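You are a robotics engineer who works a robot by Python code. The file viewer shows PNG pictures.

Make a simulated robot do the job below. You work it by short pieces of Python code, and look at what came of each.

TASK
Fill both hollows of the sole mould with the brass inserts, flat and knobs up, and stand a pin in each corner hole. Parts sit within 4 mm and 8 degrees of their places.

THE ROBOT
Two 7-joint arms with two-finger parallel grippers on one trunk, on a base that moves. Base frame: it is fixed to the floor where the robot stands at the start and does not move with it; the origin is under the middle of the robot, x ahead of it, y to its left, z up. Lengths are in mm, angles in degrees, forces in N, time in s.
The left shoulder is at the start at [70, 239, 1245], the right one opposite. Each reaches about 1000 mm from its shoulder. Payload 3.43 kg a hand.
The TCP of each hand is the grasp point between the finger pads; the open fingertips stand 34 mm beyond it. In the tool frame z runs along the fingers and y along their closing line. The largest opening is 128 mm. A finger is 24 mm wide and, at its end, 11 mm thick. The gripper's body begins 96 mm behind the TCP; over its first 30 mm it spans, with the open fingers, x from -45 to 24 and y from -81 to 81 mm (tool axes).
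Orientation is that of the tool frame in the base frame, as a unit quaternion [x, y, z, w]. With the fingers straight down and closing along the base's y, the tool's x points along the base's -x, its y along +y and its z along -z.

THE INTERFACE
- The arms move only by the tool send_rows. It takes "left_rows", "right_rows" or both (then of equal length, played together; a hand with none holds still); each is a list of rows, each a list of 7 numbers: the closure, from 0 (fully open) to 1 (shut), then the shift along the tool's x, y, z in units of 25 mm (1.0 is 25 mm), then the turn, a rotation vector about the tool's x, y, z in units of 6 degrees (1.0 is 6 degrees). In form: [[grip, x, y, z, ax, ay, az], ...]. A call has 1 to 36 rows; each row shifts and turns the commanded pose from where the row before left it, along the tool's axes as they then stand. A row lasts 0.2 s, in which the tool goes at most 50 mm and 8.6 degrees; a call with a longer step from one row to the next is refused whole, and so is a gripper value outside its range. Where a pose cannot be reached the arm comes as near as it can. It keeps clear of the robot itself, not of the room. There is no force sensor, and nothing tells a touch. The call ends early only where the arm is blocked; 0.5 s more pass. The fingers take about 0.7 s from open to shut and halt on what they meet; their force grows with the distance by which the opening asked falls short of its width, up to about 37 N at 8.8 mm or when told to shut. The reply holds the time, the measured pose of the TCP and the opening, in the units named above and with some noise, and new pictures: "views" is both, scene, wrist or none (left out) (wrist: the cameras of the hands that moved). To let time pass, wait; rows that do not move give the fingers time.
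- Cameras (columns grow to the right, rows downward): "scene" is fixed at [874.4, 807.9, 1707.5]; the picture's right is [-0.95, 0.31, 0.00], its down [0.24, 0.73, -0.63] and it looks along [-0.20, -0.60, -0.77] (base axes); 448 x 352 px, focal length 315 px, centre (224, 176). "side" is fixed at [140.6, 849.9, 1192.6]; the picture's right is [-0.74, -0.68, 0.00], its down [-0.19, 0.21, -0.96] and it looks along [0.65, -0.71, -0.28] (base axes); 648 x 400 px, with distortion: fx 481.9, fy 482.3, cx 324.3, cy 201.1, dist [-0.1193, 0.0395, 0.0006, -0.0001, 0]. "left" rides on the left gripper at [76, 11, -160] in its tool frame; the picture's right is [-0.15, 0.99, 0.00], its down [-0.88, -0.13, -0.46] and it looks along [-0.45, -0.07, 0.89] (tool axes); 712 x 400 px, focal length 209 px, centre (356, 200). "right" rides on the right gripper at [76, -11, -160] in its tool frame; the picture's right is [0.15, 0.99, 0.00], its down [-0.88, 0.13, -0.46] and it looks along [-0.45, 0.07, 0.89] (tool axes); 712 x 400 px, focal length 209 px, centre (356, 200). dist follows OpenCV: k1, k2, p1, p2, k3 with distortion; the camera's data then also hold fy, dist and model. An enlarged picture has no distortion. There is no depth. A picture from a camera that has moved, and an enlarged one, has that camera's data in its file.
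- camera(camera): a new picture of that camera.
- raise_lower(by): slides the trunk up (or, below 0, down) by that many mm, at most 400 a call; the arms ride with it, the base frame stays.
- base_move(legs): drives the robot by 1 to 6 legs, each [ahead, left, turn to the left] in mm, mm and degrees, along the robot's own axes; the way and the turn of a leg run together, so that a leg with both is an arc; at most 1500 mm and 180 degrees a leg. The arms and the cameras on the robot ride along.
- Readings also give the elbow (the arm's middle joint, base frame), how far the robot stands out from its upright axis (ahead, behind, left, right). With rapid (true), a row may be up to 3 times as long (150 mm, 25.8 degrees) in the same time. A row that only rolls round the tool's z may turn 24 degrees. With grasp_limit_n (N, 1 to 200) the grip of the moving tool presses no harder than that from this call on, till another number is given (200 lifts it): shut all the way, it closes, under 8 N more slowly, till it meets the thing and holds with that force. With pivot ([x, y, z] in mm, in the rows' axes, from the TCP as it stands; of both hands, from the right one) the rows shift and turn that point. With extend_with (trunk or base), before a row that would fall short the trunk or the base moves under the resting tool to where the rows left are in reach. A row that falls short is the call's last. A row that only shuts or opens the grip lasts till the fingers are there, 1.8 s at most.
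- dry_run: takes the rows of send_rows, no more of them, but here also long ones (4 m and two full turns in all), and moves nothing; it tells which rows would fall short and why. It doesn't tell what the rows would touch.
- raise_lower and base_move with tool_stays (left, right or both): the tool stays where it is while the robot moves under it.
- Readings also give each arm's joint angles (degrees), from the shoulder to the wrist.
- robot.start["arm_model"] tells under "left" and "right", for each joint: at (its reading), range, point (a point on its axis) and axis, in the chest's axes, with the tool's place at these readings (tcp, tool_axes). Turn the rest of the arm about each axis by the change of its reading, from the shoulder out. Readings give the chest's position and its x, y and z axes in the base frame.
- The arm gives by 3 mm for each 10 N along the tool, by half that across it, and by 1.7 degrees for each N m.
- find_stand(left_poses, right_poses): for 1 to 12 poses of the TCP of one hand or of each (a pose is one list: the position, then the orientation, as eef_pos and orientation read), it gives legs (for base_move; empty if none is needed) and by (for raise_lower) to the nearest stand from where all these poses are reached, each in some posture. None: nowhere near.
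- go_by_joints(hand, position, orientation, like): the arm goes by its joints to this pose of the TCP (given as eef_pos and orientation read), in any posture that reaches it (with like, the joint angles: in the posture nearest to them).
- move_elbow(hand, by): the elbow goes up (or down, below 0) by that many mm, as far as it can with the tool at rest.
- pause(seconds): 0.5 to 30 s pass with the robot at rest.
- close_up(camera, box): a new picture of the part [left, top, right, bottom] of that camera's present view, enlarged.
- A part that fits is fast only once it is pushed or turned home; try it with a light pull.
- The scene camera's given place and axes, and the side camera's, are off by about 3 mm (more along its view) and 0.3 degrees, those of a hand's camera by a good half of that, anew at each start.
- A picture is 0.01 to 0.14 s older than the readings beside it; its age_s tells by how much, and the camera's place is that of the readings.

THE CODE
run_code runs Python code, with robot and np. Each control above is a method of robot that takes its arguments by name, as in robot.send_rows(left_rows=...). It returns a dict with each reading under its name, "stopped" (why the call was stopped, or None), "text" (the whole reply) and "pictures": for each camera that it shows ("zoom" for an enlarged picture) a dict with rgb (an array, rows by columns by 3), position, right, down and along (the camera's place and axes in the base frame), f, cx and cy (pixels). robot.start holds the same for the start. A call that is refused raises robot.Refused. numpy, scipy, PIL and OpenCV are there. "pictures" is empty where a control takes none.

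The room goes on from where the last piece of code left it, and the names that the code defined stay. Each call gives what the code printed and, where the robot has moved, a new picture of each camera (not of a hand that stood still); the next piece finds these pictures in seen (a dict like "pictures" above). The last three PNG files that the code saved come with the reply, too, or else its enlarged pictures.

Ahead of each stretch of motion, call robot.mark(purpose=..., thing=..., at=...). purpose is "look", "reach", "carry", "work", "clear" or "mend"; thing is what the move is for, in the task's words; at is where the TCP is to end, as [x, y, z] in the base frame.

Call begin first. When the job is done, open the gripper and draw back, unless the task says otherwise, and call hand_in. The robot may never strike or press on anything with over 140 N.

Request:
begin()

```text
The code runs in /workdir/runs/start0.
time_s: 0.0
left_eef_pos: [566.2, 208.4, 1166.1]
left_orientation: [0.0, 1.0, 0.0, -0.001]
left_gripper_width: 128.2
left_joint angles: [96.9, 40.3, -74.0, 106.3, -78.9, 107.9, -111.5]
left_elbow: [411.7, 489.7, 1295.4]
right_eef_pos: [493.7, -171.9, 1094.5]
right_orientation: [0.0, 1.0, 0.0, 0.0]
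right_gripper_width: 128.0
right_joint angles: [86.8, 39.5, -70.7, 122.5, -82.9, 105.8, -96.4]
right_elbow: [419.7, -485.6, 1233.4]
trunk travel left (down, up): [-725.0, 215.0]
robot x, y, heading: [1.0, 0.7, 0.0]
stands out: [617.0, 299.0, 571.0, 566.0]
chest position: [5.1, 1.1, 1244.4]
chest axes: [[1.0, 0.0, -0.0042], [0.0, 1.0, -0.0001], [0.0042, 0.0001, 1.0]]
at 0 s; pictures: scene, right, left, side
```

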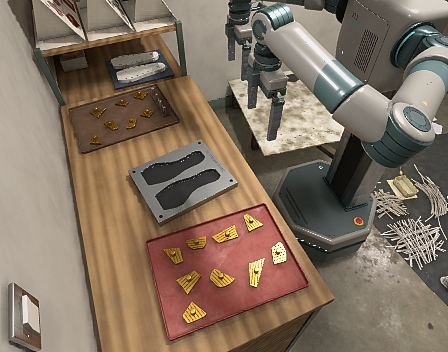

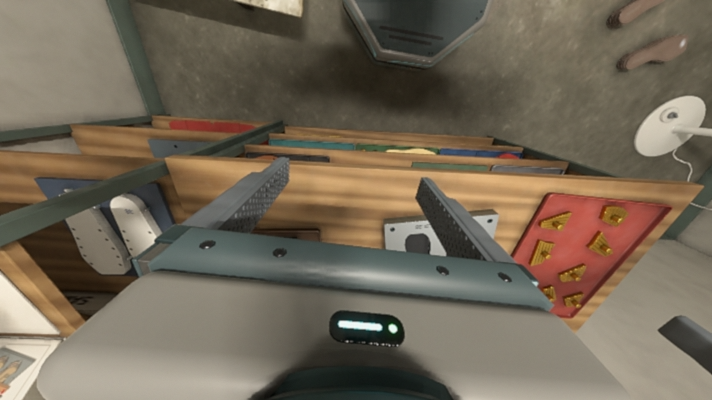

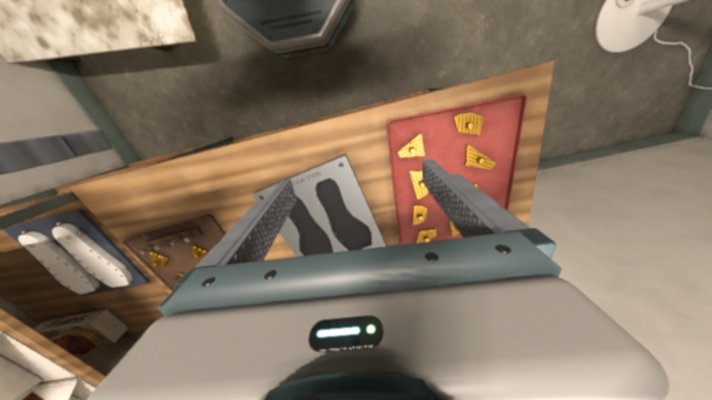

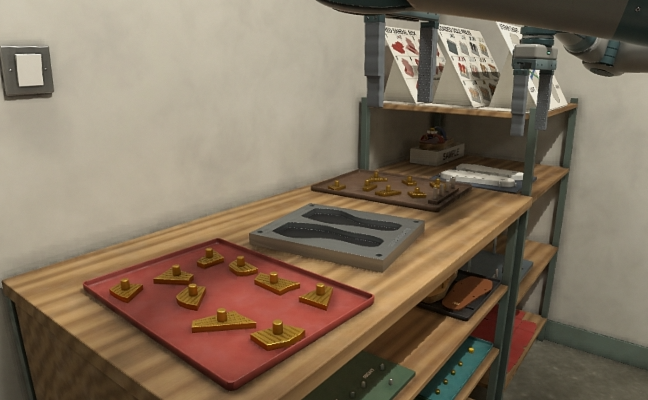

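```python
import numpy as np, cv2
from PIL import Image
print(robot.start.keys())
for k,v in robot.start['pictures'].items():
    print(k, {a:(b if a!='rgb' else b.shape) for a,b in v.items()})
print(robot.start['arm_model'])
Z={}
def zoom(cam,box,name):
    r=robot.close_up(camera=cam,box=box)
    p=r['pictures']['zoom']
    Z[name]=p
    Image.fromarray(p['rgb']).save(name+'.png')
    print(name,{a:(b if a!='rgb' else b.shape) for a,b in p.items()})
    return p
zoom('scene',[120,130,245,230],'s_mould')
zoom('scene',[140,195,315,345],'s_red')
zoom('scene',[62,75,187,165],'s_brown')
```

```text
dict_keys(['stopped', 'text', 'time_s', 'left_eef_pos', 'left_orientation', 'left_gripper_width', 'left_joint angles', 'left_elbow', 'right_eef_pos', 'right_orientation', 'right_gripper_width', 'right_joint angles', 'right_elbow', 'trunk travel left (down, up)', 'robot x, y, heading', 'stands out', 'chest position', 'chest axes', 'pictures', 'arm_model'])
scene {'position': array([ 874.4,  807.9, 1707.5]), 'right': array([-0.9494,  0.3141,  0.    ]), 'down': array([ 0.2428,  0.7341, -0.6342]), 'along': array([-0.1992, -0.6021, -0.7732]), 'f': 314.6, 'cx': 224.0, 'cy': 176.0, 'age_s': 0.023, 'rgb': (352, 448, 3)}
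right {'position': array([ 417.5, -182.6, 1254.3]), 'right': array([-1.478e-01,  9.891e-01,  3.000e-04]), 'down': array([0.8805, 0.1314, 0.4557]), 'along': array([ 0.4506,  0.0677, -0.8901]), 'f': 209.3, 'cx': 356.0, 'cy': 200.0, 'age_s': 0.036, 'rgb': (400, 712, 3)}
left {'position': array([ 490.7,  219.7, 1326.9]), 'right': array([0.1442, 0.9895, 0.0023]), 'down': array([ 0.881 , -0.1294,  0.455 ]), 'along': array([ 0.4506, -0.0636, -0.8905]), 'f': 209.3, 'cx': 356.0, 'cy': 200.0, 'age_s': 0.02, 'rgb': (400, 712, 3)}
side {'position': array([ 140.6,  849.9, 1192.6]), 'right': array([-0.7358, -0.6772,  0.    ]), 'down': array([-0.1902,  0.2066, -0.9598]), 'along': array([ 0.65  , -0.7062, -0.2808]), 'f': 481.9, 'cx': 324.3, 'cy': 201.1, 'fy': 482.3, 'dist': array([-1.193e-01,  3.950e-02,  6.000e-04, -1.000e-04,  0.000e+00]), 'model': 'radial', 'age_s': 0.044, 'rgb': (400, 648, 3)}
{'left': {'at': [96.92, 40.28, -74.03, 106.26, -78.93, 107.9, -111.48], 'range': [[-66.0, 170.0], [-23.0, 147.0], [-147.0, 147.0], [2.0, 144.0], [-164.0, 164.0], [-115.0, 115.0], [-172.0, 172.0]], 'point': [[64.7, 163.2, 0.7], [64.7, 239.3, 0.7], [162.0, 322.4, 12.9], [408.0, 492.4, 52.9], [474.4, 410.6, 92.4], [553.9, 208.0, 163.3], [554.3, 208.0, 108.3]], 'axis': [[0.0, -1.0, -0.0001], [-0.1247, -0.0001, 0.9922], [-0.7569, -0.6465, -0.0952], [0.2964, -0.2099, -0.9317], [-0.3471, 0.8852, -0.3098], [0.9301, 0.3672, 0.0071], [-0.0076, -0.0001, 1.0]], 'slides': [False, False, False, False, False, False, False], 'tcp': [555.7, 208.0, -72.7], 'tool_axes': [[-1.0, -0.0012, -0.0076], [-0.0012, 1.0, 0.0001], [0.0076, 0.0001, -1.0]]}, 'right': {'at': [86.77, 39.5, -70.7, 122.54, -82.87, 105.83, -96.4], 'range': [[-66.0, 170.0], [-23.0, 147.0], [-147.0, 147.0], [2.0, 144.0], [-164.0, 164.0], [-115.0, 115.0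], [-172.0, 172.0]], 'point': [[64.7, -163.4, 0.6], [64.7, -239.5, 0.6], [163.8, -321.3, -4.6], [415.0, -488.3, -6.9], [458.4, -390.0, 26.8], [482.5, -171.2, 89.4], [482.9, -171.2, 34.4]], 'axis': [[0.0, -1.0, -0.0001], [-0.052, 0.0001, -0.9986], [0.7706, -0.6361, -0.0402], [-0.1608, -0.2552, 0.9534], [0.1054, 0.956, 0.2736], [-0.9937, 0.1117, -0.0076], [0.0076, 0.0, -1.0]], 'slides': [False, False, False, False, False, False, False], 'tcp': [484.3, -171.2, -146.6], 'tool_axes': [[-1.0, 0.0003, -0.0076], [0.0003, 1.0, 0.0], [0.0076, 0.0, -1.0]]}}
s_mould {'position': array([ 874.4,  807.9, 1707.5]), 'right': array([-0.9494,  0.3141,  0.    ]), 'down': array([ 0.2428,  0.7341, -0.6342]), 'along': array([-0.1992, -0.6021, -0.7732]), 'f': 1107.5, 'cx': 370.1, 'cy': 161.9, 'age_s': 0.023, 'rgb': (352, 448, 3)}
s_red {'position': array([ 874.4,  807.9, 1707.5]), 'right': array([-0.9494,  0.3141,  0.    ]), 'down': array([ 0.2428,  0.7341, -0.6342]), 'along': array([-0.1992, -0.6021, -0.7732]), 'f': 738.4, 'cx': 215.8, 'cy': -44.6, 'age_s': 0.023, 'rgb': (352, 448, 3)}
s_brown {'position': array([ 874.4,  807.9, 1707.5]), 'right': array([-0.9494,  0.3141,  0.    ]), 'down': array([ 0.2428,  0.7341, -0.6342]), 'along': array([-0.1992, -0.6021, -0.7732]), 'f': 1127.7, 'cx': 580.6, 'cy': 376.7, 'age_s': 0.023, 'rgb': (352, 448, 3)}
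at 0 s; pictures: s_mould.png, s_red.png, s_brown.png
```

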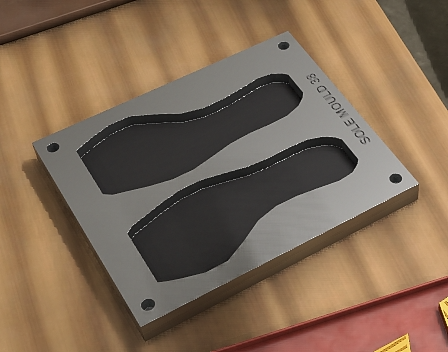

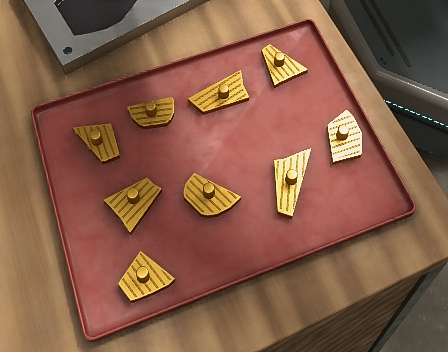

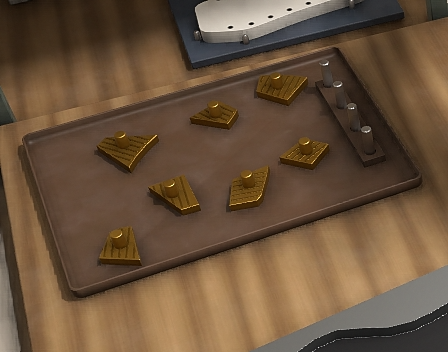

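```python
import pickle
def proj(p,X):
    X=np.asarray(X,float); d=X-p['position']
    x=d@p['right']; y=d@p['down']; z=d@p['along']
    u=x/z; v=y/z
    if 'dist' in p and p.get('dist') is not None:
        k1,k2,p1,p2,k3=p['dist']; r2=u*u+v*v
        s=1+k1*r2+k2*r2**2+k3*r2**3
        u,v=u*s+2*p1*u*v+p2*(r2+2*u*u), v*s+p1*(r2+2*v*v)+2*p2*u*v
    return np.stack([p['cx']+p['f']*u,p['cy']+p.get('fy',p['f'])*v],-1)
def ray(p,uv):
    uv=np.asarray(uv,float)
    u=(uv[...,0]-p['cx'])/p['f']; v=(uv[...,1]-p['cy'])/p.get('fy',p['f'])
    if 'dist' in p and p.get('dist') is not None:
        k1,k2,p1,p2,k3=p['dist']; u0,v0=u.copy(),v.copy()
        for i in range(20):
            r2=u*u+v*v; s=1+k1*r2+k2*r2**2+k3*r2**3
            u=(u0-2*p1*u*v-p2*(r2+2*u*u))/s; v=(v0-p1*(r2+2*v*v)-2*p2*u*v)/s
    d=u[...,None]*p['right']+v[...,None]*p['down']+p['along']
    return d/np.linalg.norm(d,axis=-1,keepdims=True)
def back(p,uv,z):
    d=ray(p,uv); t=(z-p['position'][2])/d[...,2]
    return p['position']+d*t[...,None]
def tri(obs):
    A=np.zeros((3,3));b=np.zeros(3)
    for p,uv in obs:
        d=ray(p,uv); M=np.eye(3)-np.outer(d,d); A+=M; b+=M@p['position']
    X=np.linalg.solve(A,b)
    return X,[np.round(proj(p,X)-uv,1) for p,uv in obs]
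def tiles(cam,region,w,h,ov=0.85):
    out=[]
    l,t,r,b=region
    nx=max(1,int(np.ceil((r-l-w)/(w*ov)))+1); ny=max(1,int(np.ceil((b-t-h)/(h*ov)))+1)
    for y in np.linspace(t,b-h,ny):
        for x in np.linspace(l,r-w,nx):
            out.append(robot.close_up(camera=cam,box=[int(x),int(y),int(x)+w,int(y)+h])['pictures']['zoom'])
    return out
zoom('side',[240,190,440,290],'d_mould')
zoom('side',[300,150,490,225],'d_brown')
zoom('side',[80,230,380,395],'d_red')
```

```text
d_mould {'position': array([ 140.6,  849.9, 1192.6]), 'right': array([-0.7358, -0.6772,  0.    ]), 'down': array([-0.1902,  0.2066, -0.9598]), 'along': array([ 0.65  , -0.7062, -0.2808]), 'f': 1547.3, 'cx': 272.5, 'cy': 72.7, 'age_s': 0.044, 'rgb': (398, 648, 3)}
d_brown {'position': array([ 140.6,  849.9, 1192.6]), 'right': array([-0.7358, -0.6772,  0.    ]), 'down': array([-0.1902,  0.2066, -0.9598]), 'along': array([ 0.65  , -0.7062, -0.2808]), 'f': 1620.6, 'cx': 81.8, 'cy': 245.5, 'age_s': 0.044, 'rgb': (398, 648, 3)}
d_red {'position': array([ 140.6,  849.9, 1192.6]), 'right': array([-0.7358, -0.6772,  0.    ]), 'down': array([-0.1902,  0.2066, -0.9598]), 'along': array([ 0.65  , -0.7062, -0.2808]), 'f': 998.2, 'cx': 530.3, 'cy': -41.4, 'age_s': 0.044, 'rgb': (398, 648, 3)}
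at 0 s; pictures: d_mould.png, d_brown.png, d_red.png
```

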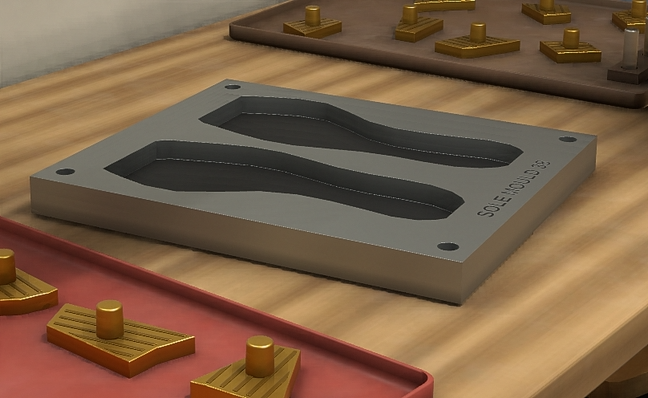

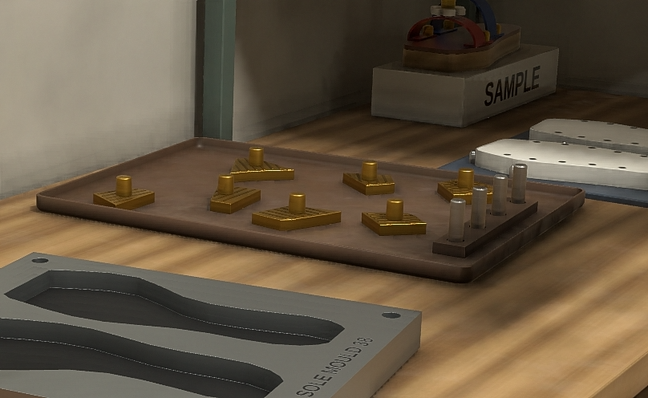

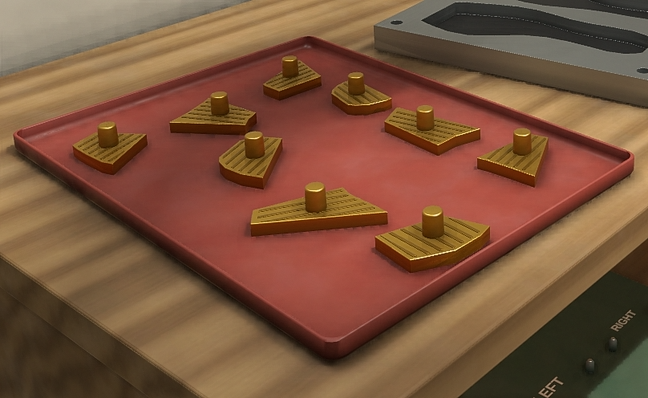

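```python
sm,dm=Z['s_mould'],Z['d_mould']
for a,b in [((284,45.5),(566,139)),((396,178.5),(448,246)),((148,304),(65,171.5)),((53,147),(232,87)),((418,184),(462,262)),((139,327),(30,177)),((32,142),(226,79)),((290,30),(597,135))]:
    print(tri([(sm,a),(dm,b)]))
sr,dr=Z['s_red'],Z['d_red']
print('knobs')
for a,b in [((96,134),(290,60)),((151,106),(355,76)),((223,87),(425,109)),((279,57),(522,132)),((343,131),(432,211)),((291,174),(315,187)),((208,187),(254,135)),((133,193),(219,96)),((142,272),(108,126))]:
    print(tri([(sr,a),(dr,b)]))
sb,db=Z['s_brown'],Z['d_brown']
print('brown')
for a,b in [((117,233),(123,178)),((170,183),(225,178)),((247,175),(296,197)),((304,141),(395,202)),((120,134),(257,150)),((213,104),(370,163)),((275,75),(466,171)),((366,129),(457,201)),((352,106),(479,188)),((338,85),(500,176)),((326,63),(520,165))]:
    print(tri([(sb,a),(db,b)]))
```

```text
(array([689.82081146, -54.20603112, 840.8715715 ]), [array([-0.2,  0.7]), array([ 0.8, -0.8])])
(array([633.65838297, 162.37821492, 841.54385065]), [array([-0.1,  0.3]), array([ 0.3, -0.3])])
(array([897.37375672, 230.22729609, 841.38308046]), [array([-0.1,  0.9]), array([ 1. , -0.8])])
(array([953.42177638,  12.86110799, 840.20974286]), [array([-0.2,  0.8]), array([ 0.8, -0.7])])
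(array([614.74783   , 174.95480852, 840.73497957]), [array([0., 0.]), array([-0., -0.])])
(array([909.71059957, 250.22397892, 839.64510102]), [array([-0.1,  0.6]), array([ 0.7, -0.5])])
(array([ 9.73042017e+02, -6.81708415e-01,  8.39983760e+02]), [array([-0.2,  1. ]), array([ 1. , -0.8])])
(array([677.14082351, -74.81097379, 841.72442747]), [array([-0.3,  0.8]), array([ 0.9, -0.9])])
knobs
(array([887.48473082, 365.72328698, 843.17508294]), [array([-0.1,  1. ]), array([ 1.2, -0.8])])
(array([811.33005642, 349.83761025, 843.99599907]), [array([-0.1,  0.8]), array([ 1. , -0.7])])
(array([714.0860004 , 353.09098416, 843.90451404]), [array([-0.1,  1.1]), array([ 1.4, -1. ])])
(array([626.35334176, 331.78531543, 843.69079337]), [array([ 0., -0.]), array([-0.1,  0. ])])
(array([589.43439712, 459.02483744, 844.18463732]), [array([0., 0.]), array([-0., -0.])])
(array([673.50890796, 491.81926076, 844.23997967]), [array([0. , 0.7]), array([ 1. , -0.7])])
(array([774.46892517, 476.00814621, 844.66855304]), [array([-0. ,  0.9]), array([ 1.3, -0.8])])
(array([861.80437295, 454.47724725, 843.82628266]), [array([-0. ,  0.9]), array([ 1.1, -0.7])])
(array([874.39401536, 545.20023772, 843.92027473]), [array([0. , 0.6]), array([ 0.8, -0.4])])
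brown
(array([1075.2842227 , -222.16596823,  841.1114993 ]), [array([-0.3,  1.2]), array([ 1.2, -1.1])])
(array([1011.98410227, -290.68852717,  839.45746651]), [array([-0.4,  1.4]), array([ 1.4, -1.3])])
(array([ 925.26051555, -278.31394087,  838.92591534]), [array([-0.3,  0.9]), array([ 1. , -0.9])])
(array([ 851.65012176, -319.26412174,  839.36110641]), [array([-0.2,  0.6]), array([ 0.6, -0.6])])
(array([1060.82555288, -403.55785228,  838.27104716]), [array([-0.2,  0.7]), array([ 0.6, -0.6])])
(array([ 946.83955465, -426.98521349,  839.20172786]), [array([-0.1,  0.3]), array([ 0.3, -0.3])])
(array([ 865.01949299, -462.15698724,  839.01992726]), [array([-0.2,  0.7]), array([ 0.7, -0.7])])
(array([ 778.5390716 , -293.99918246,  858.13609725]), [array([-0.2,  0.6]), array([ 0.6, -0.6])])
(array([ 785.86811048, -342.21384979,  858.65932445]), [array([-0.2,  0.5]), array([ 0.5, -0.5])])
(array([ 793.72828951, -390.79663522,  858.26086357]), [array([ 0. , -0.2]), array([-0.3,  0.2])])
(array([ 800.10261282, -438.96693606,  858.88611534]), [array([-0.1,  0.2]), array([ 0.2, -0.3])])
at 0 s; pictures: none, as the robot has not moved
```

```python
T={}
T['scene']=tiles('scene',[60,78,315,345],74,58,0.8)
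T['side']=tiles('side',[80,155,480,395],108,66,0.8)
print(len(T['scene']),len(T['side']),T['scene'][0]['f'],T['side'][0]['f'])
pickle.dump((T,Z,robot.start['pictures']),open('tiles0.pkl','wb'))
def ortho(tl,x0,x1,y0,y1,z,s=3.0):
    # picture: up = +x, left = +y
    W=int((y1-y0)*s);H=int((x1-x0)*s)
    yy=y1-(np.arange(W)+.5)/s; xx=x1-(np.arange(H)+.5)/s
    X=np.stack([np.repeat(xx[:,None],W,1),np.repeat(yy[None],H,0),np.full((H,W),z)],-1)
    acc=np.zeros((H,W,3));wt=np.zeros((H,W))
    for p in tl:
        uv=proj(p,X); h,w=p['rgb'].shape[:2]
        m=np.minimum(np.minimum(uv[...,0],w-uv[...,0]),np.minimum(uv[...,1],h-uv[...,1]))-2
        m=np.clip(m,0,30)
        m[((X-p['position'])@p['along'])<=0]=0
        if m.max()<=0: continue
        im=cv2.remap(p['rgb'],(uv[...,0]-.5).astype('f4'),(uv[...,1]-.5).astype('f4'),cv2.INTER_CUBIC)
        acc+=im*m[...,None];wt+=m
    return (acc/np.maximum(wt,1e-6)[...,None]).clip(0,255).astype('u1')
def save(im,name): Image.fromarray(im).save(name+'.png')
save(ortho(T['scene'],600,990,-90,265,841,3),'o_mould')
save(ortho(T['scene'],540,930,290,600,827,3),'o_red')
save(ortho(T['scene'],740,1130,-520,-170,823,3),'o_brown')
```

```text
30 25 1904.9 2729.8
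at 0 s; pictures: o_mould.png, o_red.png, o_brown.png
```

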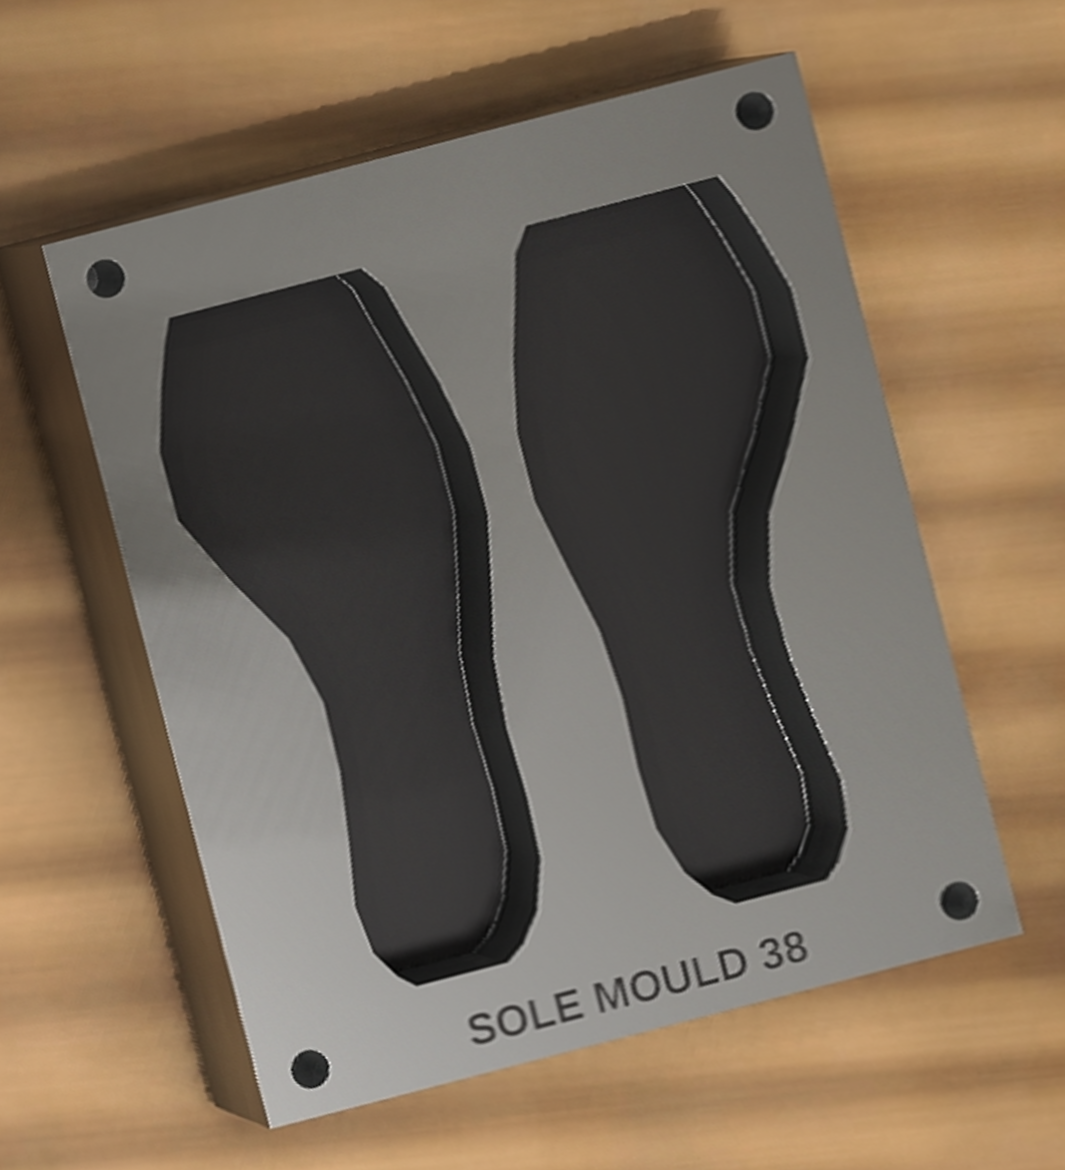

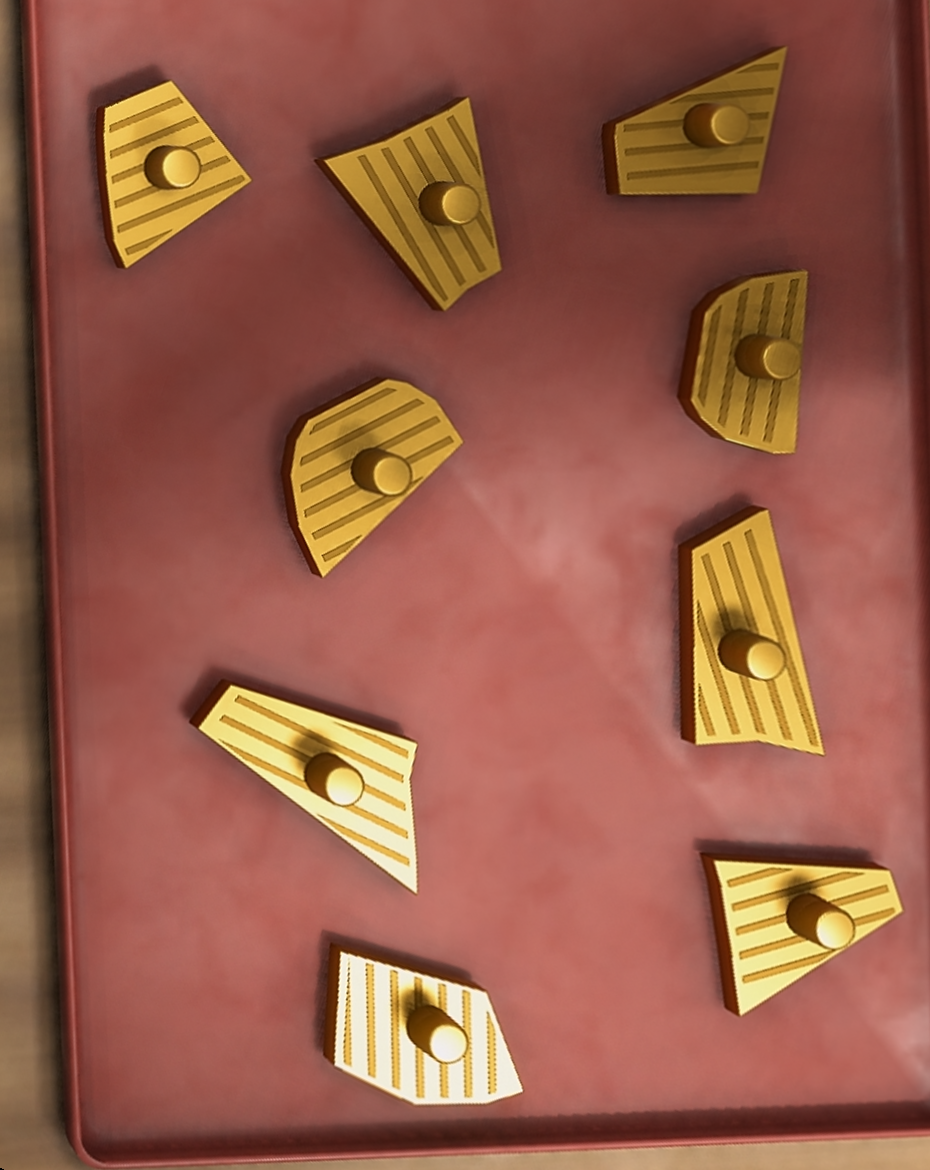

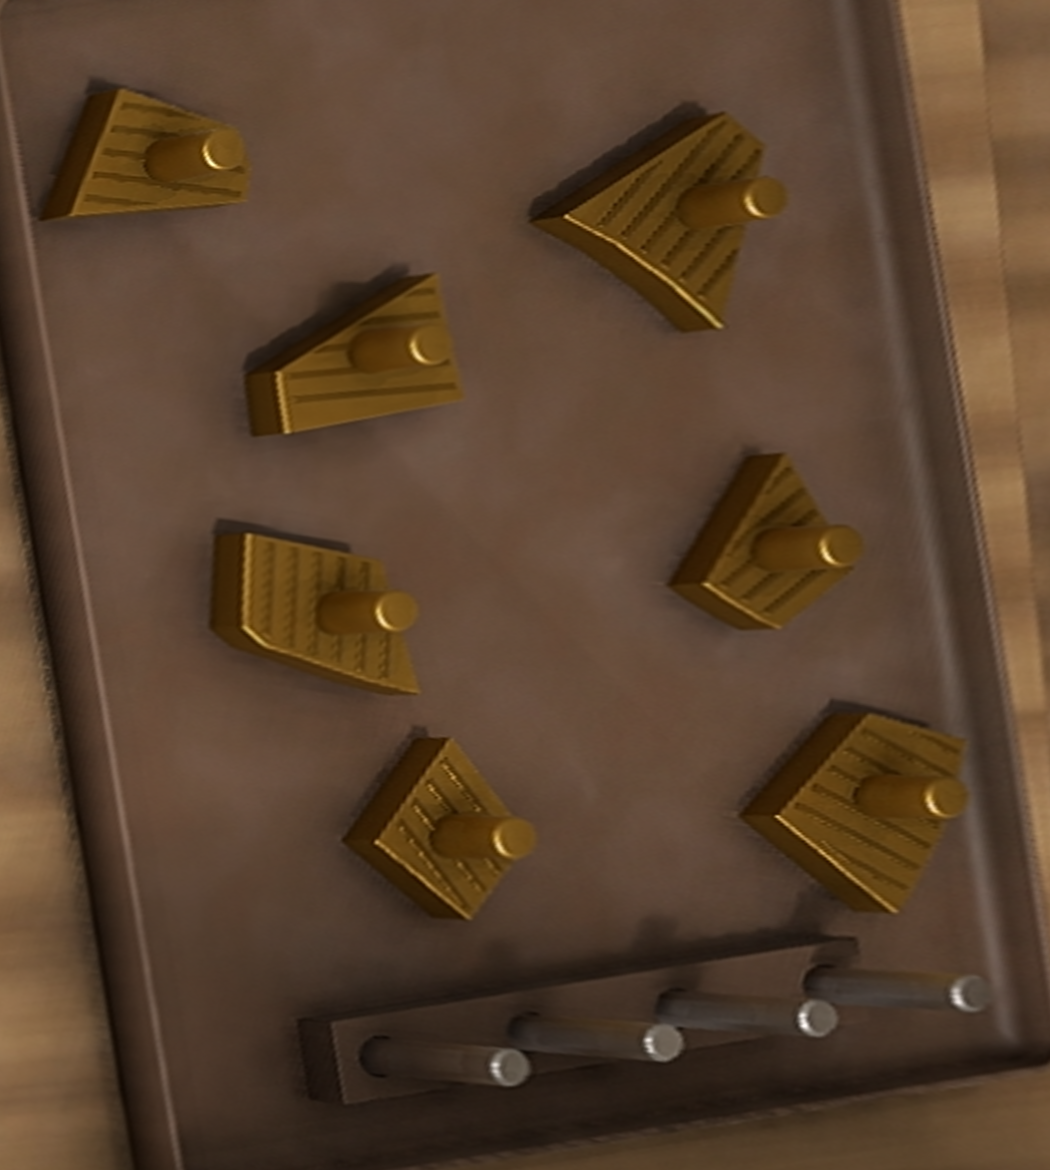

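```python
T['left0']=tiles('left',[110,85,540,275],118,66,0.8)
T['right0']=tiles('right',[220,180,690,325],118,66,0.8)
print(len(T['left0']),len(T['right0']),T['left0'][0]['f'])
pickle.dump((T,Z,robot.start['pictures']),open('tiles0.pkl','wb'))
save(ortho(T['left0'],540,990,-90,600,841,1.6),'o_l0')
save(ortho(T['right0'],540,990,-90,600,841,1.6),'o_r0')
save(ortho(T['side'],540,990,-90,600,841,1.6),'o_sd')
```

```text
20 15 1263.1
at 0 s; pictures: o_l0.png, o_r0.png, o_sd.png
```

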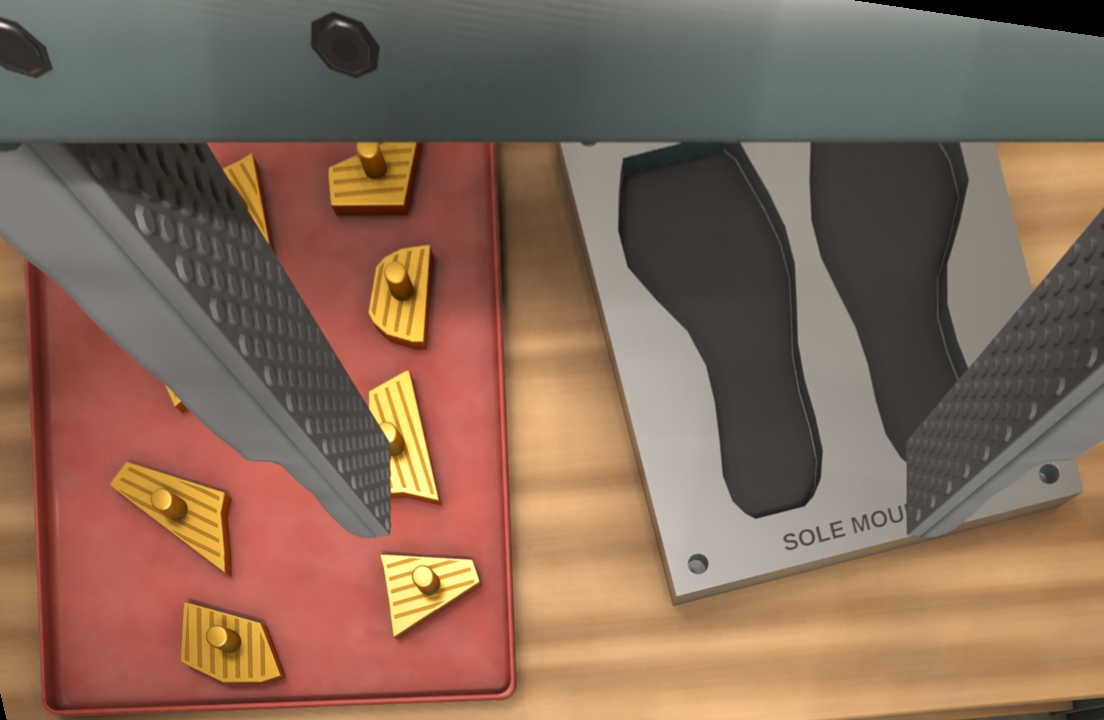

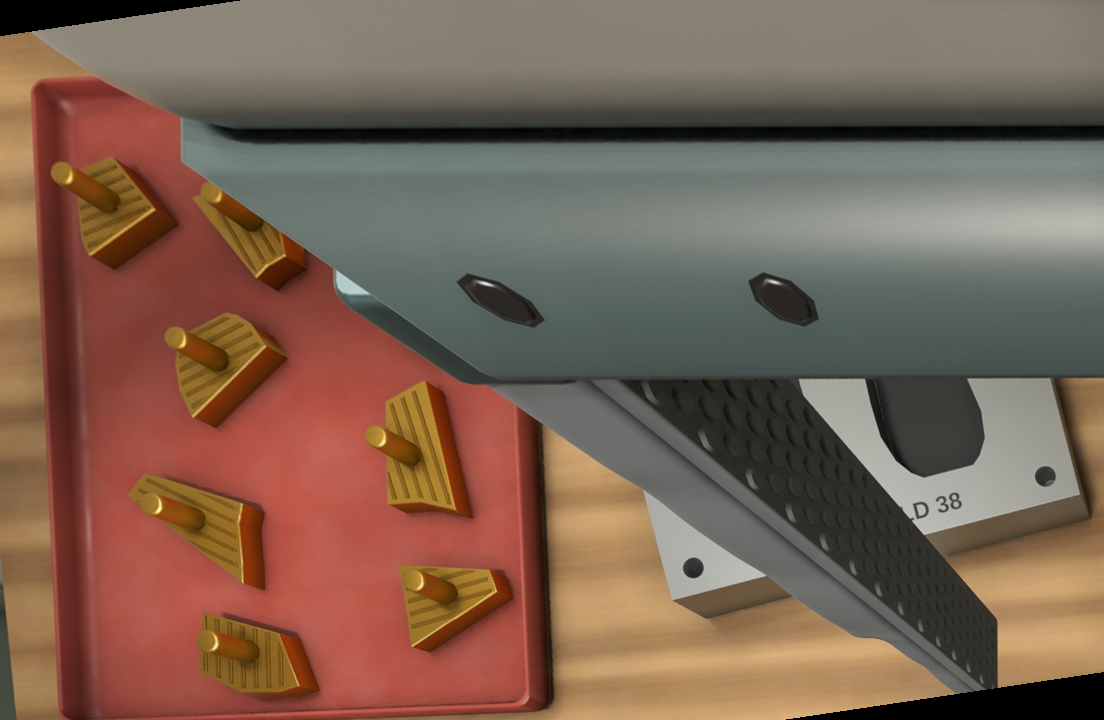

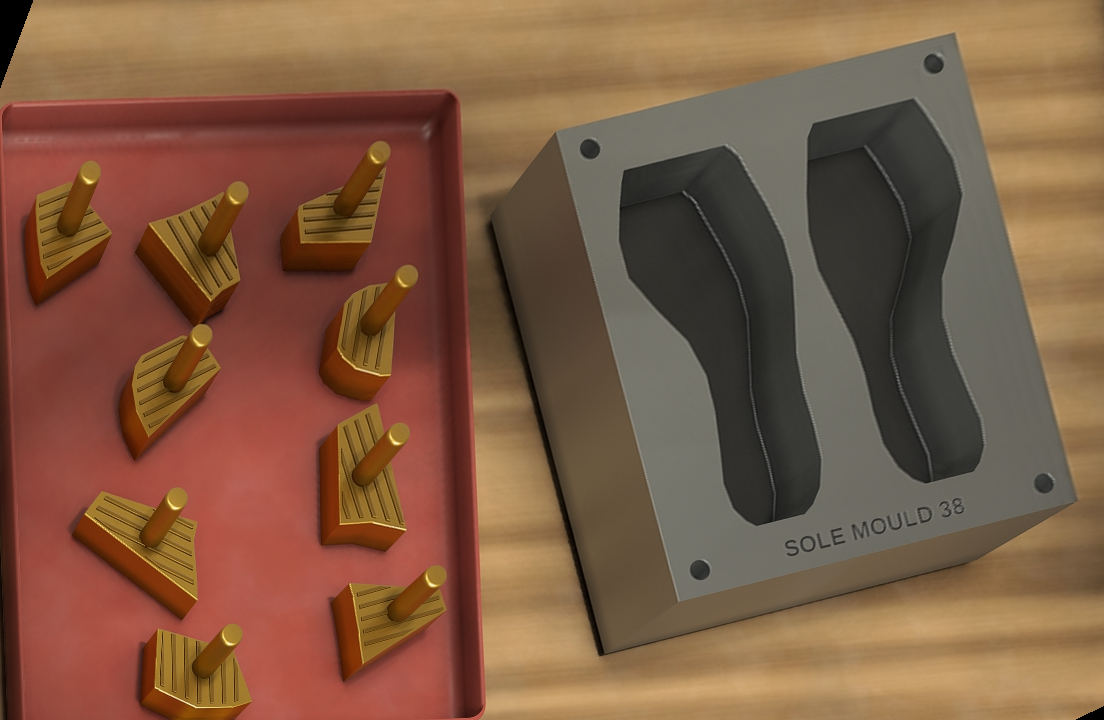

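```python
from scipy.spatial.transform import Rotation as Rot
from scipy.optimize import least_squares
from scipy.ndimage import map_coordinates, gaussian_filter1d
for k in T:
    P=np.array([p['position'] for p in T[k]]); A=np.array([p['along'] for p in T[k]])
    print(k,P.mean(0),P.std(0),A.std(0))
print(T['left0'][0]['right'],T['left0'][5]['right'],[ (p['f'],p['cx'],p['cy']) for p in T['scene'][:3]])
r=robot.camera(camera='left'); print(r['text']); print(r.keys())
r=robot.camera(camera='left'); print(r['text'])
```

```text
scene [ 874.4  807.9 1707.5] [3.41060513e-13 2.27373675e-13 0.00000000e+00] [2.77555756e-17 0.00000000e+00 4.44089210e-16]
side [ 140.6  849.9 1192.6] [5.68434189e-14 1.13686838e-13 4.54747351e-13] [1.11022302e-16 3.33066907e-16 1.11022302e-16]
left0 [ 490.7  219.7 1326.9] [0.00000000e+00 8.52651283e-14 2.27373675e-13] [1.66533454e-16 1.38777878e-17 2.22044605e-16]
right0 [ 417.5 -182.6 1254.3] [0.00000000e+00 5.68434189e-14 2.27373675e-13] [1.11022302e-16 0.00000000e+00 2.22044605e-16]
[0.1442 0.9895 0.0023] [0.1442 0.9895 0.0023] [(1904.9, 992.9, 593.7), (1904.9, 720.4, 593.7), (1904.9, 448.0, 593.7)]
taken
dict_keys(['stopped', 'text', 'taken', 'pictures'])
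taken
at 0 s; pictures: none, as the robot has not moved
```

```python
CORR={'scene':np.zeros(6),'side':np.zeros(6),'left':np.zeros(6),'right':np.zeros(6)}
class View:
    def __init__(s,cam,tl,name=''):
        s.cam=cam; s.name=name; p=tl[0]
        s.C0=np.mean([t['position'] for t in tl],0)
        R=np.mean([[t['right'],t['down'],t['along']] for t in tl],0)
        U,_,Vt=np.linalg.svd(R); s.R0=U@Vt
        s.f=max(t['f'] for t in tl); s.own=np.zeros(6)
        lo=np.min([[-t['cx']/t['f'],-t['cy']/t['f']] for t in tl],0)
        hi=np.max([[(t['rgb'].shape[1]-t['cx'])/t['f'],(t['rgb'].shape[0]-t['cy'])/t['f']] for t in tl],0)
        s.c=-lo*s.f; W,H=np.ceil((hi-lo)*s.f).astype(int)
        acc=np.zeros((H,W,3),'f4'); wt=np.zeros((H,W),'f4')
        for t in tl:
            h,w=t['rgb'].shape[:2]; k=t['f']/s.f
            x0=max(0,int(s.c[0]-t['cx']/k)); y0=max(0,int(s.c[1]-t['cy']/k))
            x1=min(W,int(x0+w/k)+2); y1=min(H,int(y0+h/k)+2)
            gx,gy=np.meshgrid(np.arange(x0,x1)+.5,np.arange(y0,y1)+.5)
            u=(gx-s.c[0])*k+t['cx']; v=(gy-s.c[1])*k+t['cy']
            m=np.clip(np.minimum(np.minimum(u,w-u),np.minimum(v,h-v))-1,0,30).astype('f4')
            im=cv2.remap(t['rgb'],(u-.5).astype('f4'),(v-.5).astype('f4'),cv2.INTER_CUBIC,borderMode=cv2.BORDER_REPLICATE)
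            acc[y0:y1,x0:x1]+=im*m[...,None]; wt[y0:y1,x0:x1]+=m
        s.im=(acc/np.maximum(wt,1e-6)[...,None]).clip(0,255).astype('u1')
    def pose(s,c=None):
        if c is None: c=CORR[s.cam]+s.own
        return s.C0+s.R0.T@c[:3], Rot.from_rotvec(np.radians(c[3:])).as_matrix()@s.R0
    def proj(s,X,c=None):
        C,R=s.pose(c); d=(np.asarray(X,float)-C)@R.T
        return s.c+s.f*d[...,:2]/d[...,2:]
    def ray(s,uv,c=None):
        C,R=s.pose(c); uv=np.asarray(uv,float); n=(uv-s.c)/s.f
        d=np.concatenate([n,np.ones(n.shape[:-1]+(1,))],-1)@R
        return C,d/np.linalg.norm(d,axis=-1,keepdims=True)
    def back(s,uv,z,c=None):
        C,d=s.ray(uv,c); return C+d*((z-C[2])/d[...,2])[...,None]
    def samp(s,X):
        uv=s.proj(X); sh=uv.shape[:-1]; uv=uv.reshape(-1,sh[-1],2)
        return cv2.remap(s.im,(uv[...,0]-.5).astype('f4'),(uv[...,1]-.5).astype('f4'),cv2.INTER_CUBIC).reshape(sh+(3,))
    def ortho(s,x,y,z,hw,sc,hh=None):
        hh=hh or hw
        W=int(2*hw*sc);H=int(2*hh*sc)
        yy=y+hw-(np.arange(W)+.5)/sc; xx=x+hh-(np.arange(H)+.5)/sc
        X=np.stack([np.repeat(xx[:,None],W,1),np.repeat(yy[None],H,0),np.full((H,W),z)],-1)
        return s.samp(X)
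V={'scene':View('scene',T['scene']),'side':View('side',T['side']),'l0':View('left',T['left0']),'r0':View('right',T['right0'])}
K={'A':(887.5,365.7),'B':(811.3,349.8),'C':(714.1,353.1),'D':(626.4,331.8),'E':(589.4,459),'F':(673.5,491.8),'G':(774.5,476),'H':(861.8,454.5),'I':(874.4,545.2),
'J':(1075.3,-222.2),'K':(1012,-290.7),'L':(925.3,-278.3),'M':(851.7,-319.3),'N':(1060.8,-403.6),'O':(946.8,-427),'P':(865,-462.2)}
def grid(ims,n):
    h,w=ims[0].shape[:2]; ims=list(ims)+[np.zeros_like(ims[0])]*(-len(ims)%n)
    return np.vstack([np.hstack(ims[i:i+n]) for i in range(0,len(ims),n)])
def lab(im,t):
    im=im.copy(); cv2.putText(im,t,(5,22),0,.7,(255,255,255),2); return im
ims=[lab(V['scene'].ortho(*K[k],827 if k<'J' else 823,50,5),k) for k in K]
save(grid(ims[:6],3),'p1');save(grid(ims[6:12],3),'p2');save(grid(ims[12:],3),'p3')
```

```text
at 0 s; pictures: p1.png, p2.png, p3.png
```

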